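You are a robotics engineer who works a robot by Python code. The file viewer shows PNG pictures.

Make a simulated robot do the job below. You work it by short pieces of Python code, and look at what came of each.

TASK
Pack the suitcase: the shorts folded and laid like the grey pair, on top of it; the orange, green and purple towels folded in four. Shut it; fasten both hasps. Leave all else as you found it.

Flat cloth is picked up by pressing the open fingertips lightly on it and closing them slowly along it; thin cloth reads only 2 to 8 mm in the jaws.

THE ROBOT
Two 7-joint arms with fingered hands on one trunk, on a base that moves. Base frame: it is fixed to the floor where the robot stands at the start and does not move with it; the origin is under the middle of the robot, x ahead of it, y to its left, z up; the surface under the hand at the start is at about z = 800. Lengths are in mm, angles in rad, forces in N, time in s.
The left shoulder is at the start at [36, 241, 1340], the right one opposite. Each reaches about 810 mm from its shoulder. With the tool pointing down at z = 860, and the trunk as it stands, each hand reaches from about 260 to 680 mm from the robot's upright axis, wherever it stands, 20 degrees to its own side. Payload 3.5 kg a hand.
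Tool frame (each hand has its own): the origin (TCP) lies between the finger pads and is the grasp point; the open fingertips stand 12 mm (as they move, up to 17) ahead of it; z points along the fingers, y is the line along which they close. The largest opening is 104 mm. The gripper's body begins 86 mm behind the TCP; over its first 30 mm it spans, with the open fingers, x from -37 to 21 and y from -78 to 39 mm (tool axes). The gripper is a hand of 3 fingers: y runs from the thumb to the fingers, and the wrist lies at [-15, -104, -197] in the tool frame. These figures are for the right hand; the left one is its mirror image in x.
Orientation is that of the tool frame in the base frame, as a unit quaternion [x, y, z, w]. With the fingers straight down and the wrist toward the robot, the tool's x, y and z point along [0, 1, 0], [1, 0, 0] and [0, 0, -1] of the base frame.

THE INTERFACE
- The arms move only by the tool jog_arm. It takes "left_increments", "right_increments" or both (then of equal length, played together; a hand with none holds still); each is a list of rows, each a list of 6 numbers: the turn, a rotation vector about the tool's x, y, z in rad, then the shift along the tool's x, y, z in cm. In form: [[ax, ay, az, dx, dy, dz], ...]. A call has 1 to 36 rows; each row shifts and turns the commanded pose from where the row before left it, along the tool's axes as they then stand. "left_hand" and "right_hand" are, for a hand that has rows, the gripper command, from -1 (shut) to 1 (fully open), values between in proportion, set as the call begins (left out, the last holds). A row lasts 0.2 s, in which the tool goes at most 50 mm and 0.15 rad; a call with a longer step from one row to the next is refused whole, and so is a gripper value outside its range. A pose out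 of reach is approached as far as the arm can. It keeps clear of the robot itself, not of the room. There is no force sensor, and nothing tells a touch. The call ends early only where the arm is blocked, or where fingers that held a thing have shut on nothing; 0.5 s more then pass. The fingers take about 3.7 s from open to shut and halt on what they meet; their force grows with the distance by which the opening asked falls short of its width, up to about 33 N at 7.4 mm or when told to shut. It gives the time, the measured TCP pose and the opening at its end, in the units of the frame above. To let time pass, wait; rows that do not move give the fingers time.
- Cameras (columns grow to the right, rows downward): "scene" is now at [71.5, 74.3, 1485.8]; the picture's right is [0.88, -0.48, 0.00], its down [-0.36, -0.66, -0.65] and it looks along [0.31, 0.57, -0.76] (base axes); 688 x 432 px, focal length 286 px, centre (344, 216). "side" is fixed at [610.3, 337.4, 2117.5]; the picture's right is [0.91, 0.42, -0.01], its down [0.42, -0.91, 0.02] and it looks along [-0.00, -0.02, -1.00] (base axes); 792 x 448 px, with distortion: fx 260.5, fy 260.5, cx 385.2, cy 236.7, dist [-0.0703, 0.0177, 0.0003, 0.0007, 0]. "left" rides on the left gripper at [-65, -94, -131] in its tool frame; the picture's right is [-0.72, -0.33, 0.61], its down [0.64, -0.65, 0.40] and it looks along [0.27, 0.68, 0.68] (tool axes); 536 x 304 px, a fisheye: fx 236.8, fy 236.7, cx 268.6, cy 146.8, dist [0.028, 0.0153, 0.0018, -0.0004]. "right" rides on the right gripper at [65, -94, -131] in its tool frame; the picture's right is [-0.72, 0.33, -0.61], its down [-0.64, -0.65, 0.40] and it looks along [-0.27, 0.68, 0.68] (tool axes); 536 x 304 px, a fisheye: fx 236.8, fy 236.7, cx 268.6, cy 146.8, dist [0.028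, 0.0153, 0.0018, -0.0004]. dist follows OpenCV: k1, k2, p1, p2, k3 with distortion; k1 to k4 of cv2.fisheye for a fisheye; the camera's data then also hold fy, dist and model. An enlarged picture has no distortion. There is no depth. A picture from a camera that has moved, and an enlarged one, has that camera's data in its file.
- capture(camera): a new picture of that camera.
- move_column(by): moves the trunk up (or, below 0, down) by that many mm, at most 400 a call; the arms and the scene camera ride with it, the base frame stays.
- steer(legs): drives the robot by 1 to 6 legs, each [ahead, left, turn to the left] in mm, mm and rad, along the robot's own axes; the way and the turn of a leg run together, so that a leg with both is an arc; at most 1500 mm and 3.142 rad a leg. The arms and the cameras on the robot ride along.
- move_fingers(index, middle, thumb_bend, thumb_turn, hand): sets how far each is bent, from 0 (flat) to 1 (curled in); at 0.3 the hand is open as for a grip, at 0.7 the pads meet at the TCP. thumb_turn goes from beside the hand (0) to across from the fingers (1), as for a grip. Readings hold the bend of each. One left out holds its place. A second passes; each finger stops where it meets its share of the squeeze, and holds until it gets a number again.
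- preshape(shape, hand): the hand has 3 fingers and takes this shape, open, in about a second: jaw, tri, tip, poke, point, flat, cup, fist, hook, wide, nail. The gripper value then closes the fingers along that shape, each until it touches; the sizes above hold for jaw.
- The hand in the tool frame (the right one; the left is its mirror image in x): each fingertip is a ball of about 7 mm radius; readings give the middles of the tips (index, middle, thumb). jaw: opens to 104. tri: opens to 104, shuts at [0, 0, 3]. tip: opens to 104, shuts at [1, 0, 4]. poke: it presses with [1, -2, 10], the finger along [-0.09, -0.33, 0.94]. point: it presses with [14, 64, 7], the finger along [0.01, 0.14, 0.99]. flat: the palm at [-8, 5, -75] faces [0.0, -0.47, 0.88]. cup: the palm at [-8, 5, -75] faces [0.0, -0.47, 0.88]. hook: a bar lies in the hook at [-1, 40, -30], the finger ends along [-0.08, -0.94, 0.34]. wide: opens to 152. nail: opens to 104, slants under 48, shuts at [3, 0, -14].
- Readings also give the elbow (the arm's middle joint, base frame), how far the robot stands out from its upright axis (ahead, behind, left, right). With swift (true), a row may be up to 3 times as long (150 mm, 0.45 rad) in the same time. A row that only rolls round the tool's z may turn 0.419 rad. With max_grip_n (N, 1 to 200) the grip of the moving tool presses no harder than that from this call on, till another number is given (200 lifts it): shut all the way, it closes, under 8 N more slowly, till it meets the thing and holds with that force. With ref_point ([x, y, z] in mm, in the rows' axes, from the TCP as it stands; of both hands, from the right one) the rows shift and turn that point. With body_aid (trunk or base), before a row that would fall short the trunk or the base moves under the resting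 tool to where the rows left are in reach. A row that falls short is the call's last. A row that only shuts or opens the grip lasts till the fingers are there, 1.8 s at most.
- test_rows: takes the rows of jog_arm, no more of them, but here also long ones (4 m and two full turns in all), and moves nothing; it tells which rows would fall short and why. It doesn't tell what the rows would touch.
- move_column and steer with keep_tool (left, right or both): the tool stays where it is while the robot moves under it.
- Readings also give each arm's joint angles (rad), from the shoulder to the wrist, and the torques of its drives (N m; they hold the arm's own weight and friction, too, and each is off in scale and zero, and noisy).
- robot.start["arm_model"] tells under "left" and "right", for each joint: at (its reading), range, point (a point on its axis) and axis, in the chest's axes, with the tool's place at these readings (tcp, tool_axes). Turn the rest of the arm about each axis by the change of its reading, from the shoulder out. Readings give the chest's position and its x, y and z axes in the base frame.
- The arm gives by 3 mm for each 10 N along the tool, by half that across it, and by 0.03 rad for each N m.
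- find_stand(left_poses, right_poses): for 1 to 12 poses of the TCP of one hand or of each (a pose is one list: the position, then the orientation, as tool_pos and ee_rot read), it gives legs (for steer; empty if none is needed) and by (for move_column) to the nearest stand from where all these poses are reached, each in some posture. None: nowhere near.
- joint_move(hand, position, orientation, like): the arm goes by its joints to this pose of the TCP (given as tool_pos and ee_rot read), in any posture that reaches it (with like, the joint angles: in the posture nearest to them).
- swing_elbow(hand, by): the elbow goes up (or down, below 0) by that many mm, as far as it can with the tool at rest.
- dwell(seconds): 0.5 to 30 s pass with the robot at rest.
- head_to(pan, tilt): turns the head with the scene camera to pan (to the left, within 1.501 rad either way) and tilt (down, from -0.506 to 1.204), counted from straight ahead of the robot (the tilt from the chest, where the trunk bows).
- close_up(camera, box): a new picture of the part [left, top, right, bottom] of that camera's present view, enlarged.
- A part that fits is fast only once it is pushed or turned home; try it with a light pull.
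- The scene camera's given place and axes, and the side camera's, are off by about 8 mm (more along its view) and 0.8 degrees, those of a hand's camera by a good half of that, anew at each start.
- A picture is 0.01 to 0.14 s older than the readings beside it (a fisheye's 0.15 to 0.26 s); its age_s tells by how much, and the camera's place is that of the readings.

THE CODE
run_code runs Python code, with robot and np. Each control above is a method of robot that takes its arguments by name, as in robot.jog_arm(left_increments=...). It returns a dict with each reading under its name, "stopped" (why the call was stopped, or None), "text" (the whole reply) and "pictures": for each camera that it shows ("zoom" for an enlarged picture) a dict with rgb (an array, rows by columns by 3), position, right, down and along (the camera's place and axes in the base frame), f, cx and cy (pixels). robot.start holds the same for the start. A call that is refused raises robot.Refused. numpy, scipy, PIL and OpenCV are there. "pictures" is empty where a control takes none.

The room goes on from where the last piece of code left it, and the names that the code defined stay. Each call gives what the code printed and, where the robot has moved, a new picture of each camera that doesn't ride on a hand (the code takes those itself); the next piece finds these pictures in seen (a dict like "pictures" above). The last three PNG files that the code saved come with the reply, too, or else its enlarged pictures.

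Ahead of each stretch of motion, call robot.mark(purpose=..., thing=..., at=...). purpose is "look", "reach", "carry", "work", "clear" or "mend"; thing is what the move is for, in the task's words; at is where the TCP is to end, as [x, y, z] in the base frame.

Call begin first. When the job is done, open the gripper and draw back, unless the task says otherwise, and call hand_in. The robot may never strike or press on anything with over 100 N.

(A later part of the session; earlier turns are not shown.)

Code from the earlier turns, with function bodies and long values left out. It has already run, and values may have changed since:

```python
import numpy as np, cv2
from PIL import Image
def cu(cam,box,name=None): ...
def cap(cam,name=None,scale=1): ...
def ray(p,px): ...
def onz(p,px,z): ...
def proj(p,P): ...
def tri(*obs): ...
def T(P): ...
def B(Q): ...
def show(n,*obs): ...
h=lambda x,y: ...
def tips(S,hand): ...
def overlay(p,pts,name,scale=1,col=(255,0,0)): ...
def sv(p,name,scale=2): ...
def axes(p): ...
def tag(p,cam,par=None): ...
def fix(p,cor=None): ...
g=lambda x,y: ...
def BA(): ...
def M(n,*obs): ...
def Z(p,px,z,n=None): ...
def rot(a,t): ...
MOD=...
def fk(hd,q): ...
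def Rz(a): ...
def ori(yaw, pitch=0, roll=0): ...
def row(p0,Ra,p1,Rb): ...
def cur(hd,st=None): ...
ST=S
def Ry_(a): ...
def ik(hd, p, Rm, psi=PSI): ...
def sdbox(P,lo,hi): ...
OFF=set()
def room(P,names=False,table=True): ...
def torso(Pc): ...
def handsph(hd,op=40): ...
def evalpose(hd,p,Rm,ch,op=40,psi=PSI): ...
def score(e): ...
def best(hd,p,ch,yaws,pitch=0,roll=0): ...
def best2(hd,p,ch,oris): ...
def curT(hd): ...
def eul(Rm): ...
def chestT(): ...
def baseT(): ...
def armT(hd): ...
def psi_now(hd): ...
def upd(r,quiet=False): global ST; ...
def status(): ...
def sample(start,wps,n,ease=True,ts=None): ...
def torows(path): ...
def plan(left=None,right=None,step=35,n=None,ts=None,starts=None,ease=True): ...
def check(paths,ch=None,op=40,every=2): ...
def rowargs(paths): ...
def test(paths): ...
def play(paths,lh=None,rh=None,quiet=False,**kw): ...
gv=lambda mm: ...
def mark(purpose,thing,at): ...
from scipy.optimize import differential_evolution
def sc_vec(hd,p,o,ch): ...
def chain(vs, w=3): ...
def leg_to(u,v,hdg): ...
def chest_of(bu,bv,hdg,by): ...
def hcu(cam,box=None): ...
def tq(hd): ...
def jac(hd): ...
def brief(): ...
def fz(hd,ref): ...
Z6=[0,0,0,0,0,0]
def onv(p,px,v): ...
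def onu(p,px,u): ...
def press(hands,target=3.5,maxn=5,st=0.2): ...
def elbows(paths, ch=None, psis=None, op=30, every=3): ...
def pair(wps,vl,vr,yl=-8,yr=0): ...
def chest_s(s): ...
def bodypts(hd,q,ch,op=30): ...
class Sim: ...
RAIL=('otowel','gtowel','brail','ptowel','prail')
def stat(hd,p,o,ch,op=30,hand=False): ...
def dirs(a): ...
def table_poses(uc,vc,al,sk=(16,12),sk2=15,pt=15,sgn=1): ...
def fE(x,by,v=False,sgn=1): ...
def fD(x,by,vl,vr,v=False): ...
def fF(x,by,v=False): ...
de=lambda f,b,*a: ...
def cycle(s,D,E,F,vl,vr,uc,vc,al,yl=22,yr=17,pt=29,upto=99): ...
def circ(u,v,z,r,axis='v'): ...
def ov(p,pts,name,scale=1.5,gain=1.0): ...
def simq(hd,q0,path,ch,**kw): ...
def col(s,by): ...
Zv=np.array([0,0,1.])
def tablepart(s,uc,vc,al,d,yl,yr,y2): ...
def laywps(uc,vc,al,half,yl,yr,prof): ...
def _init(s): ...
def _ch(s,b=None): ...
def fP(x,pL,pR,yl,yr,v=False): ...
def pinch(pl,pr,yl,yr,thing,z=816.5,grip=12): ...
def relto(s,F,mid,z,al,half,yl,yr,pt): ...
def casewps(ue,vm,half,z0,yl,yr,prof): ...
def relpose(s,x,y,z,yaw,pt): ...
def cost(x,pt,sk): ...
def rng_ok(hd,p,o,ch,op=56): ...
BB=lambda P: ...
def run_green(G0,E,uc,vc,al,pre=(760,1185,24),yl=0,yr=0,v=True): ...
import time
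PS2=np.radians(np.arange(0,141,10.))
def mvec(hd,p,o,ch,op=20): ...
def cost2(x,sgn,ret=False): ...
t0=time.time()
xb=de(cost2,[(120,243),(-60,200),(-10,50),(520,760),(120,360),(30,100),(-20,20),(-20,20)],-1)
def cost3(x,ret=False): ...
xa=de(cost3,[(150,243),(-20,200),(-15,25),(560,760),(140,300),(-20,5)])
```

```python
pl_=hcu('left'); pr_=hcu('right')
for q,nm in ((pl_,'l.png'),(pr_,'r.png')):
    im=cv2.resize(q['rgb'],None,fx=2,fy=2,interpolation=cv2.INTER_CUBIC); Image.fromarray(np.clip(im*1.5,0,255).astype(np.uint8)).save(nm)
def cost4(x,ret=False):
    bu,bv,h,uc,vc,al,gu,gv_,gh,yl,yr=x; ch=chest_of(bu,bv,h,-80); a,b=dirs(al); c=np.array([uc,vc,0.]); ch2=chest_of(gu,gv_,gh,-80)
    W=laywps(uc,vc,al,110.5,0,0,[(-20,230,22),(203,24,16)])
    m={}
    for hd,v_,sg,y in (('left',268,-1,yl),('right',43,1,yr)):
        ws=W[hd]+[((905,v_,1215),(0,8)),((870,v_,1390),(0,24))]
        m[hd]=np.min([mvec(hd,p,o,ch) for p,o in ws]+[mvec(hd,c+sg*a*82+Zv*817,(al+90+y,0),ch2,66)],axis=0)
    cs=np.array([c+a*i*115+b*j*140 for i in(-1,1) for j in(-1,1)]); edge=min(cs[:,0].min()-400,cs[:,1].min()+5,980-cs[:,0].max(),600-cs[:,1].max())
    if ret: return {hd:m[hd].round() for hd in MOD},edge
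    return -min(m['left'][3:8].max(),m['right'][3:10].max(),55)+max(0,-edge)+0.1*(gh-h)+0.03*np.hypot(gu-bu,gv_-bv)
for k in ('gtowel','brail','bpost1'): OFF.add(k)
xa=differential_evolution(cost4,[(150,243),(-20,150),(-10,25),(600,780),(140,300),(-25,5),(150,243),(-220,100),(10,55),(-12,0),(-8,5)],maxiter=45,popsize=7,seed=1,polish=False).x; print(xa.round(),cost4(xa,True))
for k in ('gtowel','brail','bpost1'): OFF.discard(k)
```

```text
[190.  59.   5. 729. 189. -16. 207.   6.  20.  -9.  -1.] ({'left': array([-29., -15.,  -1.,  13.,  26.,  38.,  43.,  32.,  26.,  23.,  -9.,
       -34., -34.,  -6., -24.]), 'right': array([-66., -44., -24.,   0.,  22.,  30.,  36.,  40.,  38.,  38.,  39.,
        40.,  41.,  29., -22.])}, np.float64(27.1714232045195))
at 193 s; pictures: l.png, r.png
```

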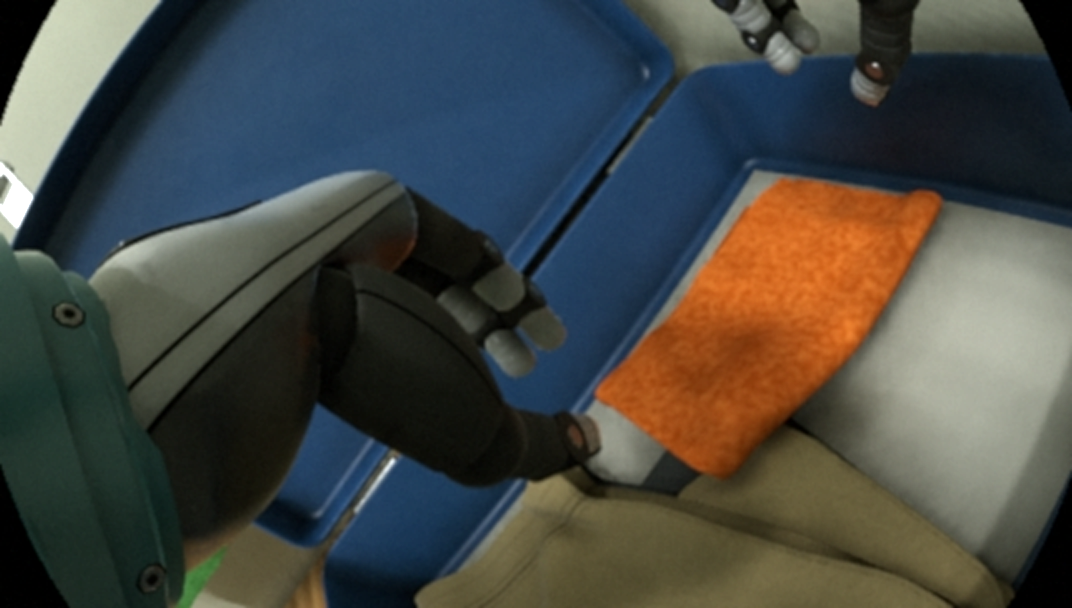

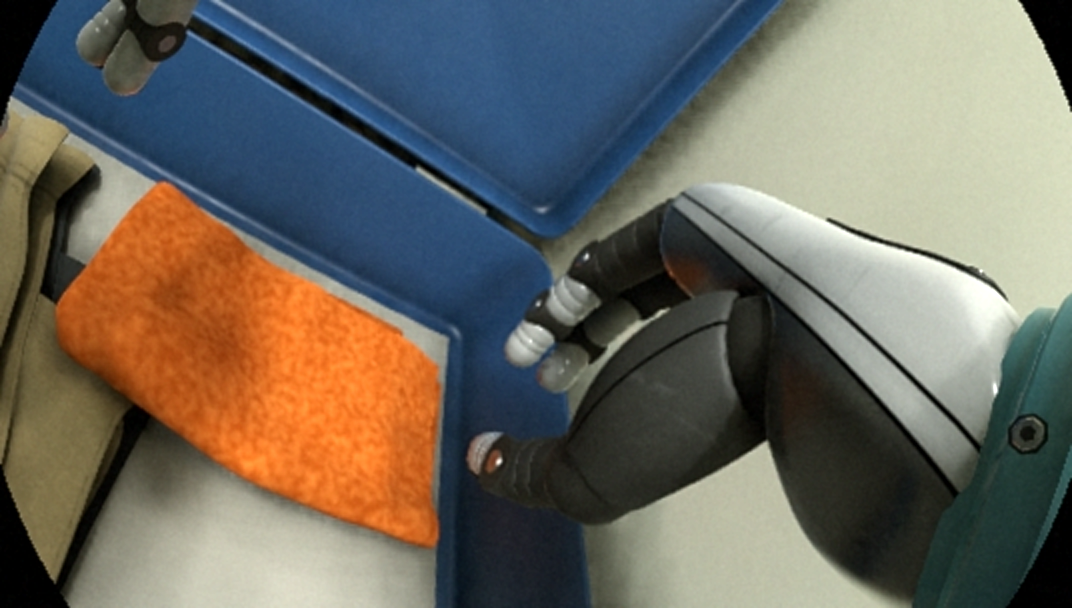

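```python
def run_green(G0,G2,uc,vc,al,psl=50,psr=75,pre=(735,1150,20),v=True,y2=(-9,-1)):
    s=Sim(); s.v=v; OFF.discard('gtowel')
    wl=s.rel(G0,(pre[0],262,pre[1]),(0,pre[2])); wr=s.rel(G0,(pre[0],43,pre[1]),(0,pre[2]))
    P2=s.arms('up',left=[wl],right=[wr],op=56)
    s.swing('left',psl)
    s.base('drive',G0,56)
    s.swing('right',psr)
    P3=s.arms('reach',left=[((850,268,1230),(0,16)),((903,268,1214),(0,9)),((910.5,268,1173.5),(0,7))],right=[((850,43,1230),(0,16)),((903,43,1214),(0,9)),((910.5,43,1173.5),(0,7))],op=56,ign=RAIL)
    P4=s.arms('lift',left=[((907,268,1200),(0,7)),((895,268,1290),(0,16)),((840,268,1385),(0,25))],right=[((907,43,1200),(0,7)),((895,43,1290),(0,16)),((840,43,1385),(0,25))],op=10,ign=RAIL)
    OFF.add('gtowel')
    W=laywps(uc,vc,al,110.5,0,0,[(60,400,25),(-10,240,23)])
    P5=s.arms('lay1',**W,op=10)
    P6=s.arms('lay2',**laywps(uc,vc,al,110.5,0,0,[(0,207,22),(45,188,21),(100,150,20),(160,92,18),(203,24,16)]),op=10)
    a,b=dirs(al); c=np.array([uc,vc,0.]); pl=c-a*82+b*6; pr=c+a*82+b*6
    cl=s.pose('left')[0]; cr=s.pose('right')[0]
    P7=s.arms('regrip',left=[(cl+Zv*50-a*15,(al+10,12)),s.rel(G2,pl+Zv*890,(al+80+y2[0],0))],right=[(cr+Zv*50-a*15,(al+10,12)),s.rel(G2,pr+Zv*890,(al+80+y2[1],0))],op=66)
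    s.base('turn',G2,66)
    P8=s.arms('down',left=[(pl+Zv*817,(al+90+y2[0],0))],right=[(pr+Zv*817,(al+90+y2[1],0))],op=66)
    OFF.discard('gtowel')
    return s
s=run_green((195,55,6),(210,0,24),725,189,-15)
```

```text
up:
   left  arm 155 cL[3]@0 | hand 32 lid2[5]@10 | self 61 | jm 0.25 j6 | end [ 759. -172. 1150.] [-36.  20.   0.] psi 72
   right arm 48 doorh[3]@0 | hand 75 wallR[3]@0 | self 16 | jm 0.13 j6 | end [ 630. -348. 1150.] [-36.  20.   0.] psi 24 | arms apart 16
swing left dz -77.49907237862838
drive:
   left  arm 24 ptowel[3]@14 | hand 17 lid2[5]@4 | self 121 | jm 0.38 j6 | end [ 735.  262. 1150.] [ 0. 20.  0.] psi 52
   right arm 89 cF[3]@8 | hand 50 lid2[5]@12 | self 16 | jm 0.13 j6 | end [ 735.   43. 1150.] [ 0. 20.  0.] psi 24 | arms apart 40
swing right dz 118.91656628470378
reach:
   left  arm 24 ptowel[3]@0 | hand 40 wallB[5]@9 | self 67 | jm 0.30 j4 | end [ 911.  268. 1173.] [0. 7. 0.] psi 44
   right arm 83 lid3[6]@9 | hand 19 bpost1[5]@9 | self 60 | jm 0.16 j6 | end [ 911.   43. 1173.] [0. 7. 0.] psi 68 | arms apart 40
lift:
   left  arm 138 ptowel[3]@8 | hand 53 wallB[4]@0 | self 66 | jm 0.28 j4 | end [ 840.  268. 1385.] [ 0. 25.  0.] psi 44
   right arm 83 lid3[6]@0 | hand 18 bpost1[5]@0 | self 59 | jm 0.38 j6 | end [ 840.   43. 1385.] [ 0. 25. -0.] psi 76 | arms apart 46
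lay1:
   left  arm 25 ptowel[3]@7 | hand 37 brail[3]@12 | self 87 | jm 0.44 j6 | end [ 871.  264. 1043.] [-15.  23.   0.] psi 40
   right arm 165 lid2[5]@13 | hand 61 lid2[3]@13 | self 70 | jm 0.14 j6 | end [ 814.   51. 1043.] [-15.  23.  -0.] psi 112 | arms apart 42
lay2:
   left  arm 55 ptowel[3]@4 | hand 39 brail[3]@0 | self 96 | jm 0.69 j4 | end [666. 319. 827.] [-15.  16.   0.] psi 48
   right arm 96 cL[5]@12 | hand 61 lid2[3]@0 | self 38 | jm 0.20 j6 | end [608. 106. 827.] [-15.  16.   0.] psi 108 | arms apart 42
regrip:
   left  arm 83 ptowel[5]@0 | hand 97 cL[9]@14 | self 7 | jm 0.20 j6 | end [678. 125. 890.] [38.  0.  0.] psi 36
   right arm 18 lid2[6]@14 | hand -18 lid1[0]@14 | self 38 | jm 0.21 j6 | end [815.  36. 890.] [46.  0.  0.] psi 116 | arms apart -15
turn:
   left  arm 155 cL[6]@0 | hand 97 cL[9]@0 | self 7 | jm 0.20 j6 | end [647. 216. 890.] [56.  0.  0.] psi 36
   right arm 11 lid2[6]@3 | hand -18 lid1[0]@0 | self 99 | jm 0.51 j3 | end [806. 174. 890.] [64.  0.  0.] psi 116 | arms apart 12
down:
   left  arm 142 cL[6]@3 | hand 113 cL[9]@3 | self 8 | jm 0.19 j6 | end [647. 216. 817.] [66.  0. -0.] psi 44
   right arm 35 lid1[5]@3 | hand 93 lid1[0]@3 | self 75 | jm 0.33 j4 | end [806. 174. 817.] [74.  0.  0.] psi 100 | arms apart 1
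at 193 s; pictures: none, as the robot has not moved
```

```python
def run_green(G0,G2,uc,vc,al,psl=50,psr=75,pre=(715,1150,20),v=True,y2=(-10,2)):
    s=Sim(); s.v=v; OFF.discard('gtowel')
    wl=s.rel(G0,(pre[0],255,pre[1]),(0,pre[2])); wr=s.rel(G0,(pre[0]+20,43,pre[1]),(0,pre[2]))
    P2=s.arms('up',left=[wl],right=[wr],op=56)
    s.swing('left',psl)
    s.base('drive',G0,56)
    s.swing('right',psr)
    P3=s.arms('reach',left=[((850,268,1230),(0,16)),((903,268,1214),(0,9)),((910.5,268,1173.5),(0,7))],right=[((850,43,1230),(0,16)),((903,43,1214),(0,9)),((910.5,43,1173.5),(0,7))],op=56,ign=RAIL)
    P4=s.arms('lift',left=[((907,268,1200),(0,7)),((895,268,1290),(0,16)),((840,268,1385),(0,25))],right=[((907,43,1200),(0,7)),((895,43,1290),(0,16)),((840,43,1385),(0,25))],op=10,ign=RAIL)
    OFF.add('gtowel')
    W=laywps(uc,vc,al,110.5,0,0,[(45,400,25),(-10,240,23)])
    P5=s.arms('lay1',**W,op=10)
    P6=s.arms('lay2',**laywps(uc,vc,al,110.5,0,0,[(0,207,22),(45,188,21),(100,150,20),(160,92,18),(203,24,16)]),op=10)
    a,b=dirs(al); c=np.array([uc,vc,0.]); pl=c-a*82+b*6; pr=c+a*82+b*6
    cl=s.pose('left')[0]; cr=s.pose('right')[0]
    s.arms('let go',left=[(cl+Zv*55-a*15,(al+8,10))],right=[(cr+Zv*55-a*10,(al+10,10))],op=30)
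    if G2!=G0: s.base('turn',G2,66)
    P8=s.arms('down',left=[(pl+Zv*870,(al+80+y2[0],0)),(pl+Zv*817,(al+90+y2[0],0))],right=[(pr+Zv*870,(al+85+y2[1],0)),(pr+Zv*817,(al+90+y2[1],0))],op=66)
    OFF.discard('gtowel')
    return s
s=run_green((210,40,8),(215,-20,26),720,189,-12,psl=42,psr=70)
print('------')
s=run_green((205,20,14),(205,20,14),720,200,-20,psl=45,psr=75)
```

```text
up:
   left  arm 155 cL[3]@0 | hand 56 lid2[5]@9 | self 61 | jm 0.25 j6 | end [ 731. -163. 1150.] [-38.  20.   0.] psi 76
   right arm 48 doorh[3]@0 | hand 75 wallR[3]@0 | self 2 | jm 0.11 j6 | end [ 615. -342. 1150.] [-38.  20.   0.] psi 20 | arms apart 18
swing left dz -106.2582650860305
drive:
   left  arm 53 ptowel[3]@14 | hand 32 lid2[5]@5 | self 107 | jm 0.27 j6 | end [ 715.  255. 1150.] [ 0. 20.  0.] psi 44
   right arm 81 cF[3]@8 | hand 51 lid2[5]@12 | self 2 | jm 0.11 j6 | end [ 735.   43. 1150.] [ 0. 20.  0.] psi 20 | arms apart 36
swing right dz 105.15418758649886
reach:
   left  arm 53 ptowel[3]@0 | hand 40 wallB[5]@10 | self 67 | jm 0.27 j6 | end [ 911.  268. 1173.] [0. 7. 0.] psi 36
   right arm 83 lid3[6]@10 | hand 19 bpost1[5]@10 | self 74 | jm 0.11 j6 | end [ 910.   43. 1173.] [0. 7. 0.] psi 76 | arms apart 35
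lift:
   left  arm 146 ptowel[3]@8 | hand 53 wallB[4]@0 | self 66 | jm 0.38 j4 | end [ 840.  268. 1385.] [ 0. 25.  0.] psi 36
   right arm 83 lid3[6]@0 | hand 18 bpost1[5]@0 | self 72 | jm 0.36 j6 | end [ 840.   43. 1385.] [ 0. 25. -0.] psi 88 | arms apart 46
lay1:
   left  arm 60 ptowel[3]@8 | hand 43 brail[3]@12 | self 81 | jm 0.38 j6 | end [ 862.  272. 1043.] [-12.  23.   0.] psi 32
   right arm 156 lid2[5]@13 | hand 64 lid2[3]@13 | self 77 | jm 0.15 j6 | end [ 816.   56. 1043.] [-12.  23.  -0.] psi 108 | arms apart 42
lay2:
   left  arm 88 ptowel[3]@3 | hand 45 brail[3]@0 | self 84 | jm 0.62 j4 | end [654. 316. 827.] [-12.  16.   0.] psi 40
   right arm 89 cL[5]@12 | hand 64 lid2[3]@0 | self 39 | jm 0.17 j6 | end [608. 100. 827.] [-12.  16.   0.] psi 108 | arms apart 42
let go:
   left  arm 108 ptowel[5]@0 | hand 134 ptowel[0]@0 | self 113 | jm 0.45 j4 | end [639. 319. 882.] [-4. 10.  0.] psi 36
   right arm 89 cL[5]@0 | hand 105 cL[0]@0 | self 39 | jm 0.20 j6 | end [598. 102. 882.] [-2. 10.  0.] psi 108 | arms apart 42
turn:
   left  arm 122 ptowel[5]@0 | hand 120 ptowel[0]@13 | self 113 | jm 0.45 j4 | end [537. 378. 882.] [14. 10.  0.] psi 36
   right arm 135 cL[5]@0 | hand 110 cL[3]@0 | self 60 | jm 0.26 j6 | end [565. 159. 882.] [16. 10.  0.] psi 108 | arms apart 49
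down:
   left  arm 137 cL[6]@13 | hand 110 cL[9]@13 | self 6 | jm 0.24 j6 | end [641. 212. 817.] [68.  0. -0.] psi 44
   right arm 33 lid1[5]@13 | hand 96 lid1[0]@9 | self 60 | jm 0.17 j3 | end [801. 178. 817.] [80.  0.  0.] psi 96 | arms apart -11
------
up:
   left  arm 155 cL[3]@0 | hand 58 lid2[5]@8 | self 61 | jm 0.25 j6 | end [ 731. -207. 1150.] [-44.  20.   0.] psi 76
   right arm 48 doorh[3]@0 | hand 75 wallR[3]@0 | self 0 | jm 0.11 j6 | end [ 597. -373. 1150.] [-44.  20.   0.] psi 16 | arms apart 16
swing left dz -92.88239241015383
drive:
   left  arm 71 ptowel[3]@14 | hand 25 lid2[5]@5 | self 102 | jm 0.39 j6 | end [ 715.  255. 1150.] [ 0. 20.  0.] psi 44
   right arm 76 cF[3]@8 | hand 49 lid2[5]@12 | self 0 | jm 0.11 j6 | end [ 735.   43. 1150.] [ 0. 20.  0.] psi 16 | arms apart 36
swing right dz 129.51346748635618
   !! left short 53.587875602238356
reach:
   left  arm 71 ptowel[3]@0 | hand 63 wallB[5]@7 | self 56 | jm 0.35 j4 | end [ 889.  268. 1223.] [ 0. 12.  0.] psi 40
   right arm 83 lid3[6]@10 | hand 19 bpost1[5]@10 | self 92 | jm 0.11 j6 | end [ 910.   43. 1173.] [0. 7. 0.] psi 84 | arms apart 35
lift:
   left  arm 171 ptowel[3]@11 | hand 67 wallB[4]@1 | self 40 | jm 0.06 j4 | end [ 840.  268. 1385.] [ 0. 25.  0.] psi 40
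   right arm 83 lid3[6]@0 | hand 18 bpost1[5]@0 | self 90 | jm 0.36 j6 | end [ 840.   43. 1385.] [ 0. 25. -0.] psi 96 | arms apart 46
lay1:
   left  arm 82 ptowel[3]@8 | hand 33 brail[3]@13 | self 66 | jm 0.45 j2 | end [ 872.  262. 1043.] [-20.  23.   0.] psi 28
   right arm 173 lid2[5]@14 | hand 67 lid2[4]@14 | self 67 | jm 0.15 j6 | end [ 797.   55. 1043.] [-20.  23.  -0.] psi 128 | arms apart 42
lay2:
   left  arm 81 ptowel[6]@12 | hand 38 brail[3]@0 | self 70 | jm 0.52 j2 | end [672. 335. 827.] [-20.  16.   0.] psi 36
   right arm 133 cL[5]@12 | hand 67 lid2[4]@0 | self 16 | jm 0.16 j2 | end [597. 127. 827.] [-20.  16.   0.] psi 119 | arms apart 42
let go:
   left  arm 82 ptowel[6]@0 | hand 101 ptowel[0]@0 | self 108 | jm 0.71 j4 | end [658. 340. 882.] [-12.  10.   0.] psi 32
   right arm 132 cL[5]@0 | hand 134 cL[3]@0 | self 17 | jm 0.17 j2 | end [587. 131. 882.] [-10.  10.  -0.] psi 116 | arms apart 42
   !! right short 44.45730620657923
down:
   left  arm 96 ptowel[5]@0 | hand 113 ptowel[0]@0 | self 9 | jm 0.28 j6 | end [645. 234. 817.] [60.  0. -0.] psi 24
   right arm 68 lid1[6]@12 | hand 98 lid1[0]@12 | self 40 | jm 0.22 j4 | end [799. 178. 861.] [69.  0.  0.] psi 100 | arms apart -28
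at 193 s; pictures: none, as the robot has not moved
```

```python
G0=(216,45,7)
s=Sim()
wl=s.rel(G0,(715,250,1120),(0,20)); wr=s.rel(G0,(760,35,1090),(0,22))
P2=s.arms('up',left=[wl],right=[wr],op=56)
s.swing('left',42); s.base('drive',G0,56); s.swing('right',65)
P3=s.arms('reach',left=[((835,265,1220),(0,19)),((900,268,1216),(0,10)),((910.5,268,1173.5),(0,7))],right=[((845,43,1215),(0,20)),((900,43,1216),(0,10)),((910.5,43,1173.5),(0,7))],op=56,ign=RAIL)
print(test(P2))
p=tag(cap('scene'),'scene'); z=tag(cu('scene',[110,120,230,250]),'scene',p)
print(onu(z,(270,48),910))
a=tag(cu('side',[420,150,480,255],'s1.png'),'side'); print(a['rgb'].shape)
print(proj(fix(a),BB([[910,20,1184],[910,291,1184],[897,20,1172],[923,20,1172]])))
```

```text
up:
   left  arm 155 cL[3]@0 | hand 57 lid2[5]@8 | self 61 | jm 0.25 j6 | end [ 723. -158. 1120.] [-37.  20.   0.] psi 76
   right arm 48 doorh[3]@0 | hand 75 wallR[3]@0 | self 42 | jm 0.25 j6 | end [ 628. -356. 1090.] [-37.  22.   0.] psi 36 | arms apart 19
swing left dz -112.49389823230469
drive:
   left  arm 54 ptowel[3]@14 | hand 29 lid2[5]@5 | self 105 | jm 0.31 j6 | end [ 715.  250. 1120.] [ 0. 20.  0.] psi 44
   right arm 64 cF[3]@9 | hand 21 lid2[5]@12 | self 42 | jm 0.25 j6 | end [ 760.   35. 1090.] [ 0. 22.  0.] psi 36 | arms apart 52
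swing right dz 75.03748093567808
reach:
   left  arm 54 ptowel[3]@0 | hand 40 wallB[5]@11 | self 72 | jm 0.28 j6 | end [ 911.  268. 1173.] [0. 7. 0.] psi 36
   right arm 83 lid3[6]@11 | hand 19 bpost1[5]@11 | self 66 | jm 0.18 j6 | end [ 910.   43. 1173.] [0. 7. 0.] psi 56 | arms apart 43
every row is in reach
[ 910.    15.1 1186.2]
(447, 792, 3)
[[402.7 382.5]
 [405.1  59.7]
 [384.1 382. ]
 [414.6 382. ]]
at 193 s; pictures: scene, side, s1.png
```

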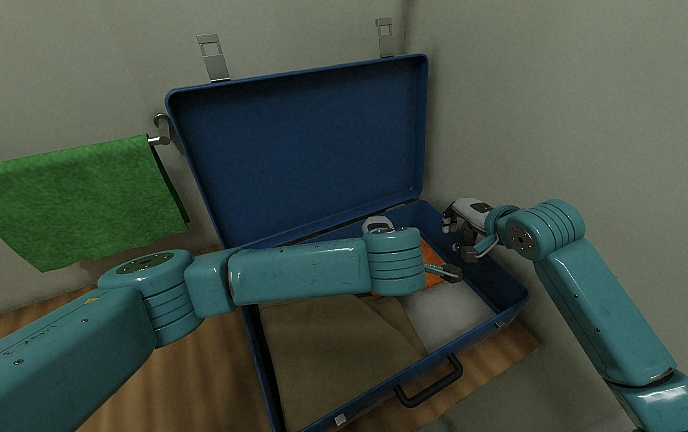

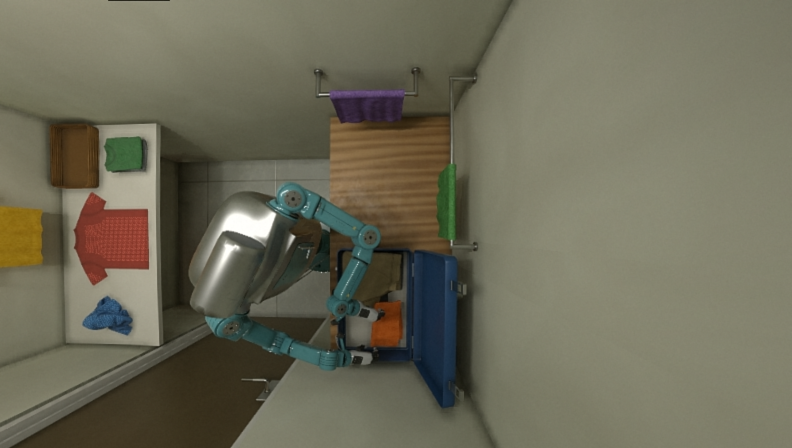

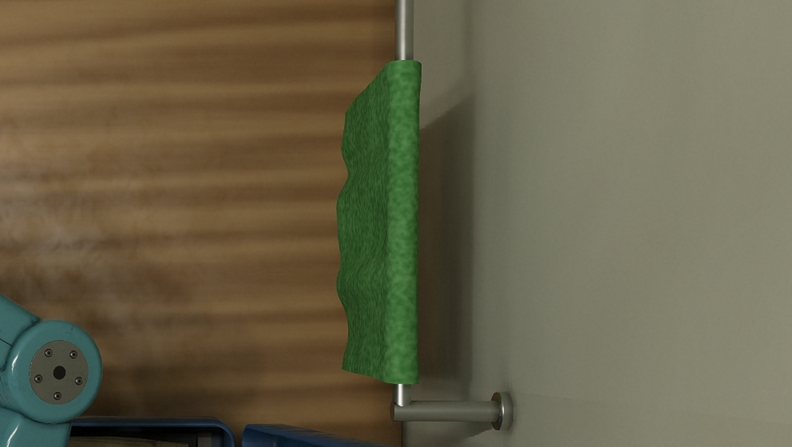

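```python
s=Sim()
wl=s.rel(G0,(712,250,1120),(0,20)); wr=s.rel(G0,(752,35,1090),(0,22))
P2=s.arms('up',left=[wl],right=[wr],op=56)
mark('reach','green towel',(910.5,266,1173.5))
play(P2,lh=gv(56),rh=gv(56))
s=Sim(); z0=ST['left_elbow'][2] if 'left_elbow' in ST else None
print([k for k in ST if 'elbow' in k])
s.swing('left',42)
```

```text
up:
   left  arm 155 cL[3]@0 | hand 60 lid2[5]@8 | self 61 | jm 0.25 j6 | end [ 720. -157. 1120.] [-37.  20.   0.] psi 76
   right arm 48 doorh[3]@0 | hand 75 wallR[3]@0 | self 40 | jm 0.23 j6 | end [ 622. -352. 1090.] [-37.  22.   0.] psi 36 | arms apart 19
t 195.2 base [201.4 -18.9 -30.3] chest [ 227.2  -35.8 1262. ] pitch 0.087
  left [ 719.7 -157.7 1120.7] [-37.7  20.1   0.1] op 54.7 elb [ 654.9  216.9 1188.9] psi 76.0 q [1.29, 0.78, -1.12, 2.22, 0.55, -1.47, 1.13]
  right [ 622.3 -352.4 1089.9] [-37.6  22.2  -0.1] op 54.7 elb [ 302.6 -380.3 1051.4] psi 44.0 q [0.83, 0.13, -0.76, 2.03, -0.2, -1.81, 0.8]
  err left [-0.5 -1.3  0.7]
  err right [ 0.5 -0.7 -0.1]
['left_elbow', 'right_elbow']
swing left dz -118.40399882181971
at 195 s; pictures: scene, side
```

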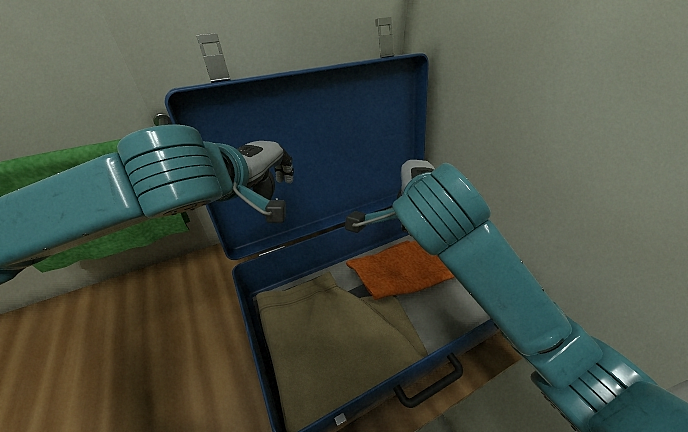

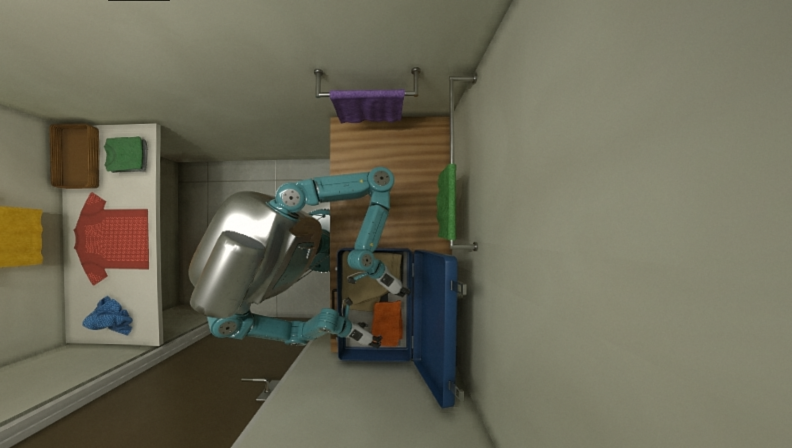

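```python
upd(robot.swing_elbow(hand='left',by=-115))
s=Sim(); s.base('drive',G0,56)
if s.worst>15:
    upd(robot.steer(legs=[leg_to(*G0)]))
s=Sim()
P3=s.arms('reach',left=[((835,264,1220),(0,19)),((903,266,1216),(0,9))],right=[((845,42,1215),(0,20)),((903,42,1216),(0,9))],op=56,ign=RAIL)
s.arms('down',left=[((910.5,266,1173.5),(0,7))],right=[((910.5,42,1173.5),(0,7))],op=56,ign=RAIL)
print(test(P3))
```

```text
t 196.6 base [201.4 -18.9 -30.2] chest [ 227.5  -35.8 1261.2] pitch 0.088
  left [ 719.7 -157.5 1120.3] [-37.5  20.   -0.1] op 54.7 elb [ 606.9  157.1 1076. ] psi 44.0 q [0.86, 0.45, -0.57, 2.22, 0.32, -1.7, 0.67]
  right [ 622.  -352.2 1090.4] [-37.5  22.2  -0.2] op 54.7 elb [ 303.4 -380.  1051. ] psi 44.0 q [0.83, 0.13, -0.76, 2.03, -0.19, -1.81, 0.79]
drive:
   left  arm 47 ptowel[3]@14 | hand 31 lid2[5]@5 | self 110 | jm 0.30 j4 | end [ 713.  248. 1121.] [-0. 20. -0.] psi 44
   right arm 76 cF[3]@8 | hand 28 lid2[5]@12 | self 57 | jm 0.20 j6 | end [ 752.   34. 1091.] [-0. 22. -0.] psi 44 | arms apart 49
t 199.2 base [215.8  42.    7. ] chest [ 245.5   47.4 1261.2] pitch 0.087
  left [ 711.5  247.4 1120.2] [-0.3 20.2 -0. ] op 54.7 elb [ 431.3  430.7 1076.2] psi 44.0 q [0.86, 0.45, -0.57, 2.22, 0.32, -1.7, 0.67]
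  right [ 751.1   33.4 1090.3] [-0.4 22.2 -0.2] op 54.7 elb [ 513.8 -181.1 1050.9] psi 44.0 q [0.83, 0.13, -0.76, 2.03, -0.19, -1.81, 0.79]
reach:
   left  arm 48 ptowel[3]@0 | hand 48 wallB[5]@10 | self 75 | jm 0.29 j6 | end [ 903.  266. 1216.] [0. 9. 0.] psi 36
   right arm 91 cF[3]@0 | hand 48 wallB[5]@10 | self 47 | jm 0.15 j6 | end [ 903.   42. 1216.] [0. 9. 0.] psi 32 | arms apart 43
down:
   left  arm 145 ptowel[3]@1 | hand 40 wallB[5]@2 | self 73 | jm 0.48 j2 | end [ 911.  266. 1173.] [0. 7. 0.] psi 36
   right arm 82 lid3[6]@2 | hand 18 bpost1[5]@2 | self 46 | jm 0.28 j2 | end [ 910.   42. 1173.] [0. 7. 0.] psi 28 | arms apart 45
every row is in reach
at 199 s; pictures: scene, side
```

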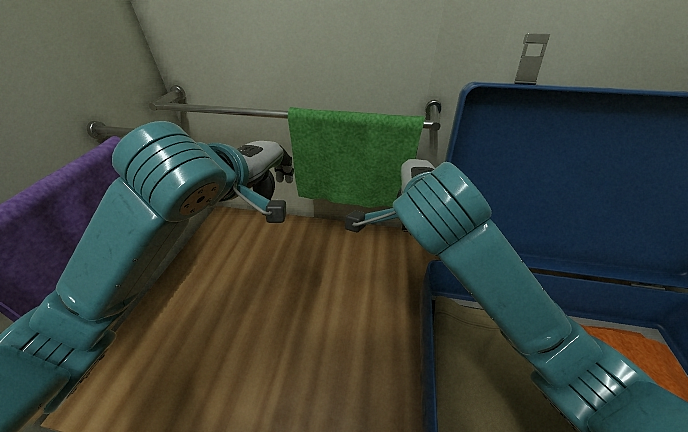

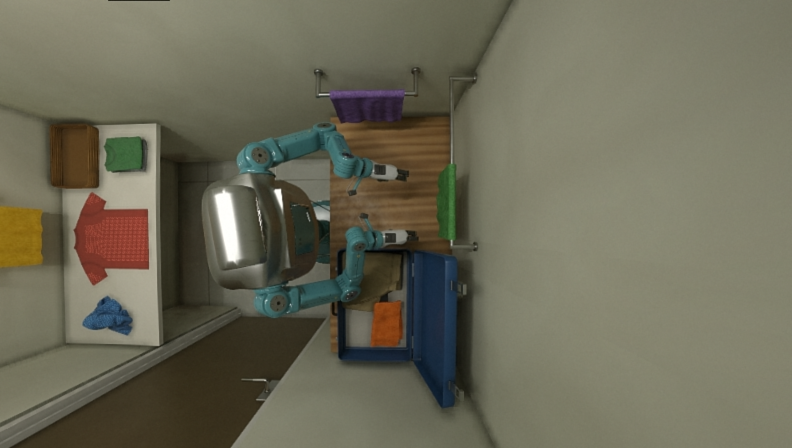

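```python
play(P3)
pl_=hcu('left'); pr_=hcu('right')
line=[[910.5,v_,1171.5] for v_ in (-4,10,19,291,300,320,340)]+[[910.5,19,1184.5],[910.5,291,1184.5],[897.5,19,1171.5],[897.5,291,1171.5]]
ov(pl_,BB(line),'l.png',2,1.3); ov(pr_,BB(line),'r.png',2,1.3)
```

```text
t 201.6 base [215.8  42.    7. ] chest [ 245.6   47.7 1260.9] pitch 0.088
  left [ 903.   266.3 1217.2] [ 0.   8.9 -0.3] op 54.7 elb [ 535.2  338.8 1252.8] psi 36.0 q [1.56, 0.1, -0.56, 0.87, 0.5, -1.41, 0.26]
  right [ 903.8   42.2 1215.8] [0.1 9.  0.2] op 54.7 elb [ 593.  -138.6 1254.3] psi 52.0 q [1.57, 0.02, -0.75, 0.98, 0.39, -1.56, 0.68]
  err left [-0.   0.3  1.2]
  err right [ 0.8  0.2 -0.2]
at 202 s; pictures: scene, side, l.png, r.png
```

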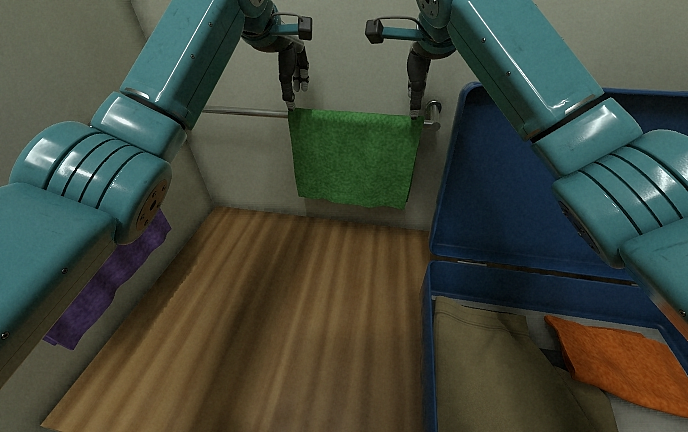

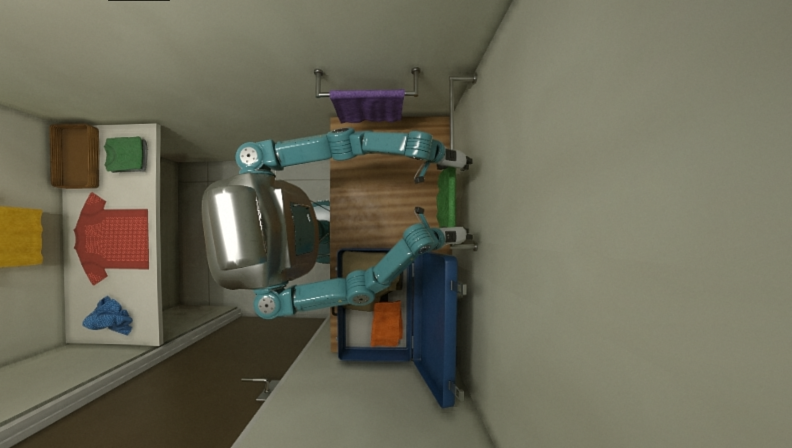

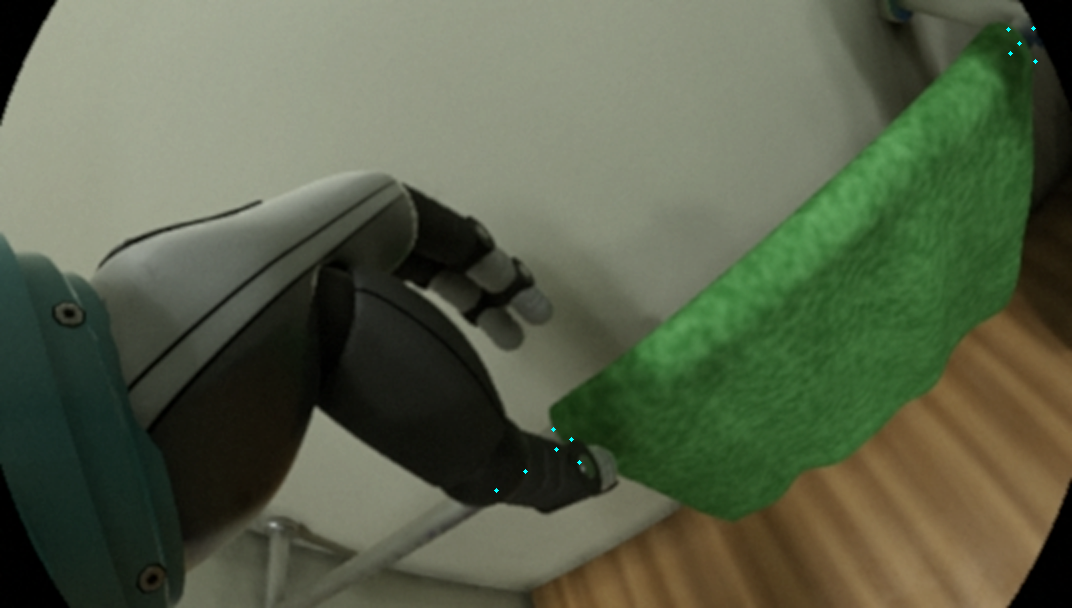

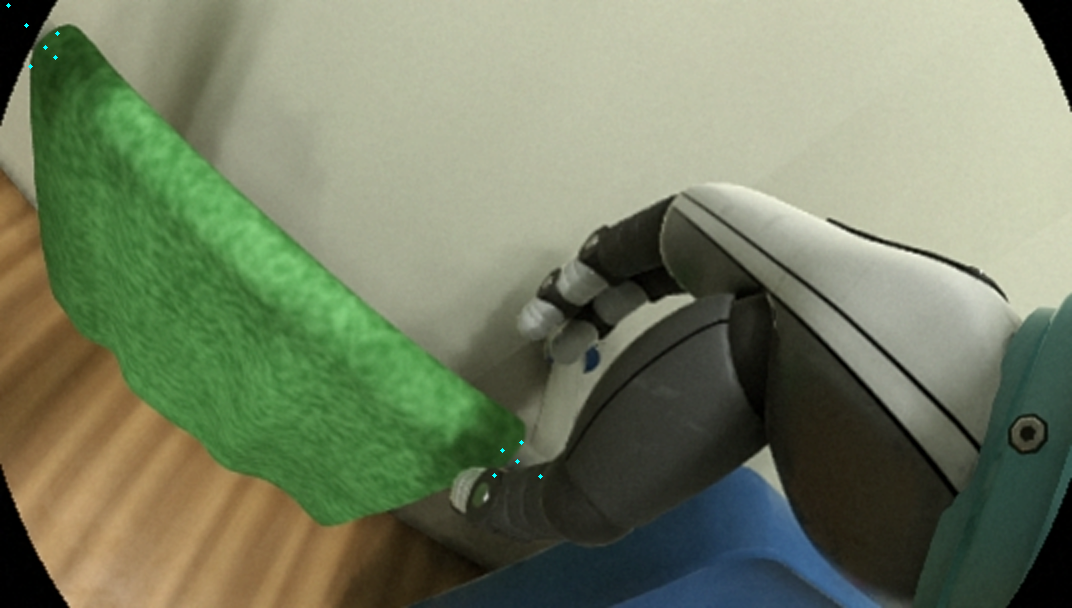

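```python
def sil(p,px,ax=(910.5,1171.5)):
    o,d=ray(fix(p),px); o=T(o); d=T(d); n=np.array([-d[2],d[0]]); n/=np.linalg.norm(n); t=((ax[0]-o[0])*d[0]+(ax[1]-o[2])*d[2])/(d[0]**2+d[2]**2)
    return round(float((o[[0,2]]-ax)@n),1),n.round(2),round(float(o[1]+t*d[1]))
for px in ((570,389),(640,341),(750,252),(850,163),(950,65)): print('L',sil(pl_,h(*px) if h.__code__.co_argcount==2 else h(px)))
for px in ((505,409),(440,363),(330,272),(220,172),(110,68)): print('R',sil(pr_,h(*px) if h.__code__.co_argcount==2 else h(px)))
a=tag(cu('side',[420,150,480,255],'s1.png'),'side')
p=tag(cap('scene'),'scene'); z=tag(cu('scene',[270,50,450,160],'z.png'),'scene',p)
print(proj(fix(z),BB([[910.5,19,1184.5],[910.5,291,1184.5],[910.5,320,1171.5],[910.5,0,1171.5]])))
```

```text
L (18.2, array([0.7, 0.7]), 277)
L (15.9, array([0.8, 0.7]), 239)
L (15.1, array([0.8, 0.7]), 181)
L (14.9, array([0.8, 0.7]), 123)
L (15.5, array([0.8, 0.7]), 51)
R (15.5, array([0.8, 0.6]), 30)
R (14.3, array([0.8, 0.6]), 65)
R (14.7, array([0.8, 0.6]), 123)
R (15.2, array([0.8, 0.6]), 186)
R (14.2, array([0.8, 0.6]), 262)
[[588.4 263. ]
 [ 69.9 230.1]
 [ 22.9 250.4]
 [622.3 290.4]]
at 202 s; pictures: s1.png, z.png
```

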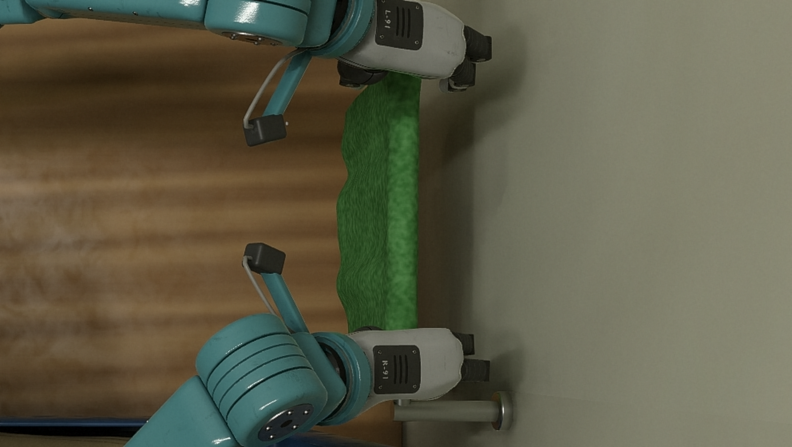

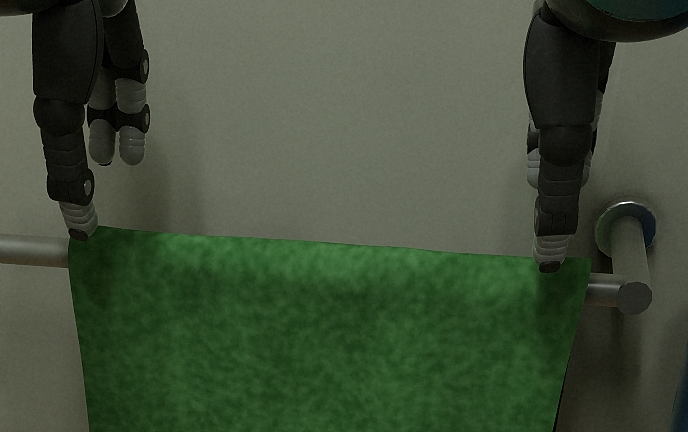

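```python
mark('reach','green towel',(911.5,265,1174.5))
play(plan(left=[((908.5,265.5,1200),(0,6)),((911.3,265,1174.5),(0,4))],right=[((908.5,42,1200),(0,6)),((911.3,42,1174.5),(0,4))],n=5))
mark('work','green towel',(909.5,265,1200))
upd(robot.jog_arm(left_increments=[Z6]*6,right_increments=[Z6]*6,left_hand=-1,right_hand=-1,max_grip_n=8),True); brief()
rows=[[0,0,0,0,0,-0.18]]*14+[Z6]*2
upd(robot.jog_arm(left_increments=rows,right_increments=rows),True); brief()
pl_=hcu('left'); pr_=hcu('right'); sv(pl_,'l.png',1.5); sv(pr_,'r.png',1.5)
z=cu('scene',[270,50,450,230],'z.png')
```

```text
t 203.0 base [215.8  42.    7. ] chest [ 245.8   47.7 1260.9] pitch 0.088
  left [ 911.7  265.8 1174. ] [-0.1  4.2  0.5] op 54.7 elb [ 537.8  322.3 1256.7] psi 36.0 q [1.57, 0.04, -0.57, 0.68, 0.5, -1.34, 0.21]
  right [ 911.2   42.  1174.5] [-0.1  4.2 -0.4] op 54.7 elb [ 591.  -128.  1248.3] psi 52.0 q [1.55, -0.02, -0.75, 0.84, 0.4, -1.5, 0.64]
  err left [ 0.4  0.8 -0.5]
  err right [-0.1 -0.   0. ]
left [ 913.8  265.6 1175.1] [-0.2  4.5  0.4] op 14.6 [[-5.9, 17.7, 4.5], [11.8, 18.9, 4.9], [0.1, -16.3, 3.1]] [11.85, -0.36, 1.68, 4.5, 0.02, -0.56, -0.05]
right [ 912.9   41.4 1175.1] [-0.1  4.1 -0.4] op 13.1 [[6.2, 17.0, 5.1], [-11.7, 17.9, 3.9], [0.7, -16.6, 4.3]] [15.18, -0.06, 3.71, 3.02, 0.29, -0.7, -0.05]
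left [ 909.3  265.7 1199.1] [-0.1  4.2  0.5] op 11.5 [[-6.1, 10.8, 3.9], [12.1, 12.0, 3.3], [-1.5, -7.6, 0.2]] [13.19, -0.8, 1.97, 5.2, -0.06, 0.57, 0.0]
right [ 909.4   42.  1199.3] [-0.1  3.9 -0.5] op 9.4 [[6.1, 10.2, 3.5], [-11.2, 12.5, 2.4], [-0.1, -7.7, 2.2]] [17.93, 0.83, 3.24, 4.49, -0.43, 0.63, 0.1]
l.png (304, 536, 3) 236.8
r.png (304, 536, 3) 236.8
at 211 s; pictures: scene, side, l.png, r.png, z.png
```

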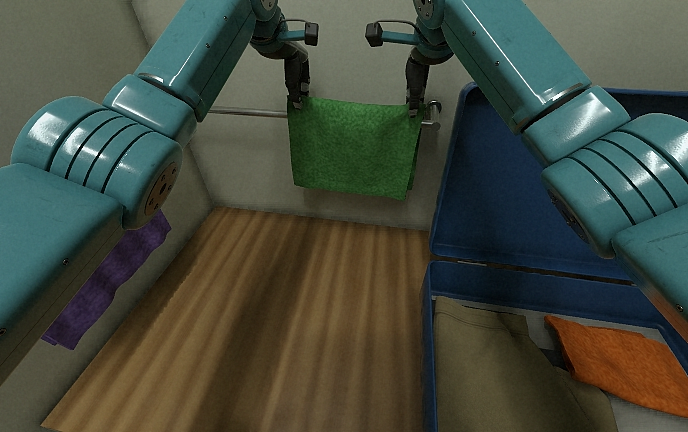

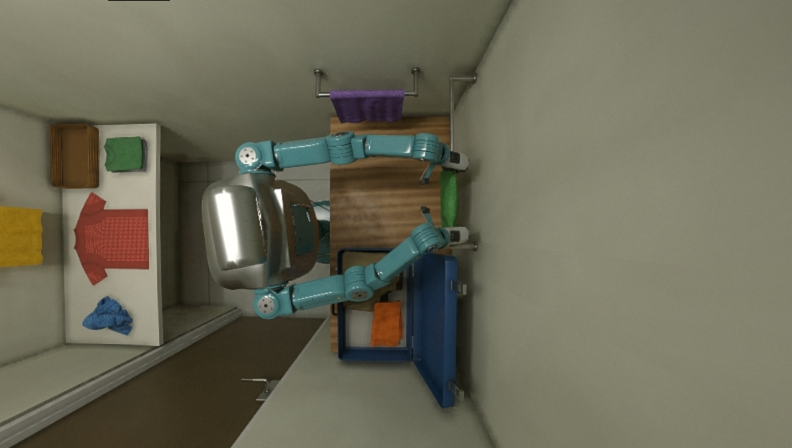

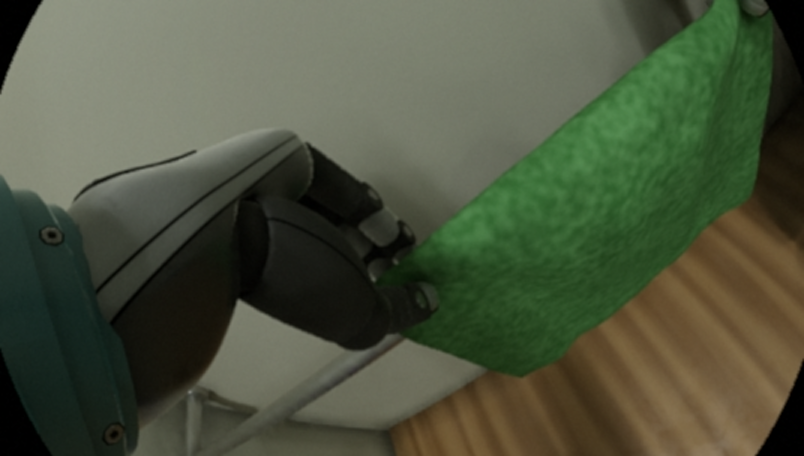

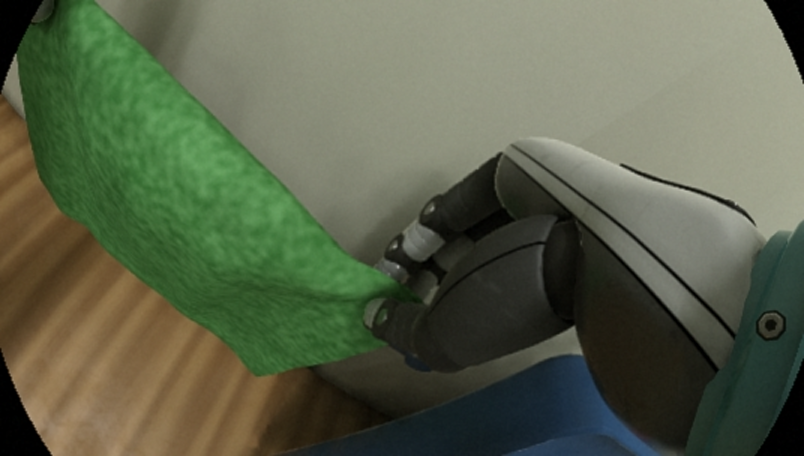

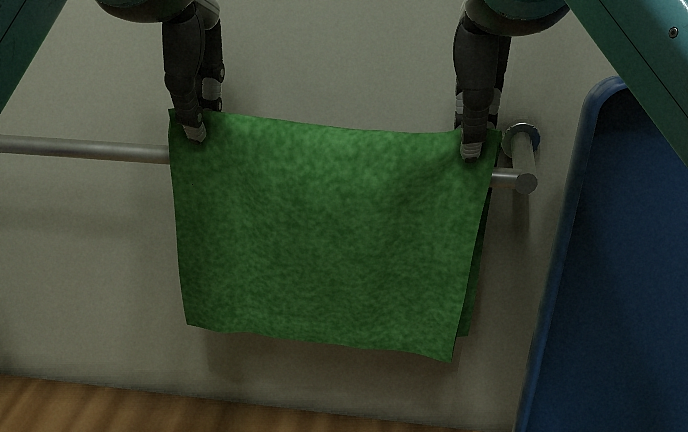

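```python
OFF.add('gtowel')
def greenlay(uc,vc,al,sw=None):
    s=Sim()
    W=laywps(uc,vc,al,110.5,0,0,[(28,470,25),(-5,300,23),(-12,240,22)])
    P4=s.arms('lift',left=[((906,265,1290),(0,12)),((872,265,1378),(0,21)),((822,266,1372),(al*.3,25))]+W['left'],right=[((906,42.5,1290),(0,12)),((872,43,1378),(0,21)),((820,44,1372),(al*.3,25))]+W['right'],op=10,ign=RAIL,step=30)
    if sw: s.swing('right',sw)
    P6=s.arms('lay2',**laywps(uc,vc,al,110.5,0,0,[(0,207,21),(45,188,20),(100,150,19),(160,92,18),(203,24,17)]),op=10,step=22)
    return s,P4,P6
s,P4,P6=greenlay(722,180,-10); print(len(P4['left']),len(P6['left']))
print(test(P4))
s,P4,P6=greenlay(722,175,-5)
```

```text
lift:
   left  arm 65 ptowel[3]@18 | hand 52 wallB[4]@0 | self 65 | jm 0.34 j4 | end [ 863.  267. 1043.] [-10.  22.   0.] psi 32
   right arm 103 lid3[5]@0 | hand 31 bpost1[5]@0 | self 49 | jm 0.13 j6 | end [ 825.   50. 1043.] [-10.  22.   0.] psi 100 | arms apart 42
lay2:
   left  arm 82 ptowel[3]@5 | hand 44 brail[3]@0 | self 87 | jm 0.55 j4 | end [652. 305. 827.] [-10.  17.   0.] psi 40
   right arm 74 cL[5]@19 | hand 56 lid2[3]@0 | self 48 | jm 0.16 j6 | end [613.  87. 827.] [-10.  17.   0.] psi 104 | arms apart 42
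30 20
every row is in reach
lift:
   left  arm 64 ptowel[3]@20 | hand 52 wallB[4]@0 | self 65 | jm 0.32 j6 | end [ 855.  274. 1043.] [-5. 22.  0.] psi 36
   right arm 103 lid3[5]@0 | hand 31 bpost1[5]@0 | self 49 | jm 0.14 j6 | end [ 836.   54. 1043.] [-5. 22.  0.] psi 88 | arms apart 42
lay2:
   left  arm 80 ptowel[3]@0 | hand 50 brail[3]@0 | self 88 | jm 0.49 j4 | end [641. 293. 827.] [-5. 17.  0.] psi 36
   right arm 49 cL[5]@19 | hand 59 lid2[3]@0 | self 61 | jm 0.22 j6 | end [622.  73. 827.] [-5. 17.  0.] psi 88 | arms apart 42
at 211 s; pictures: scene, side
```

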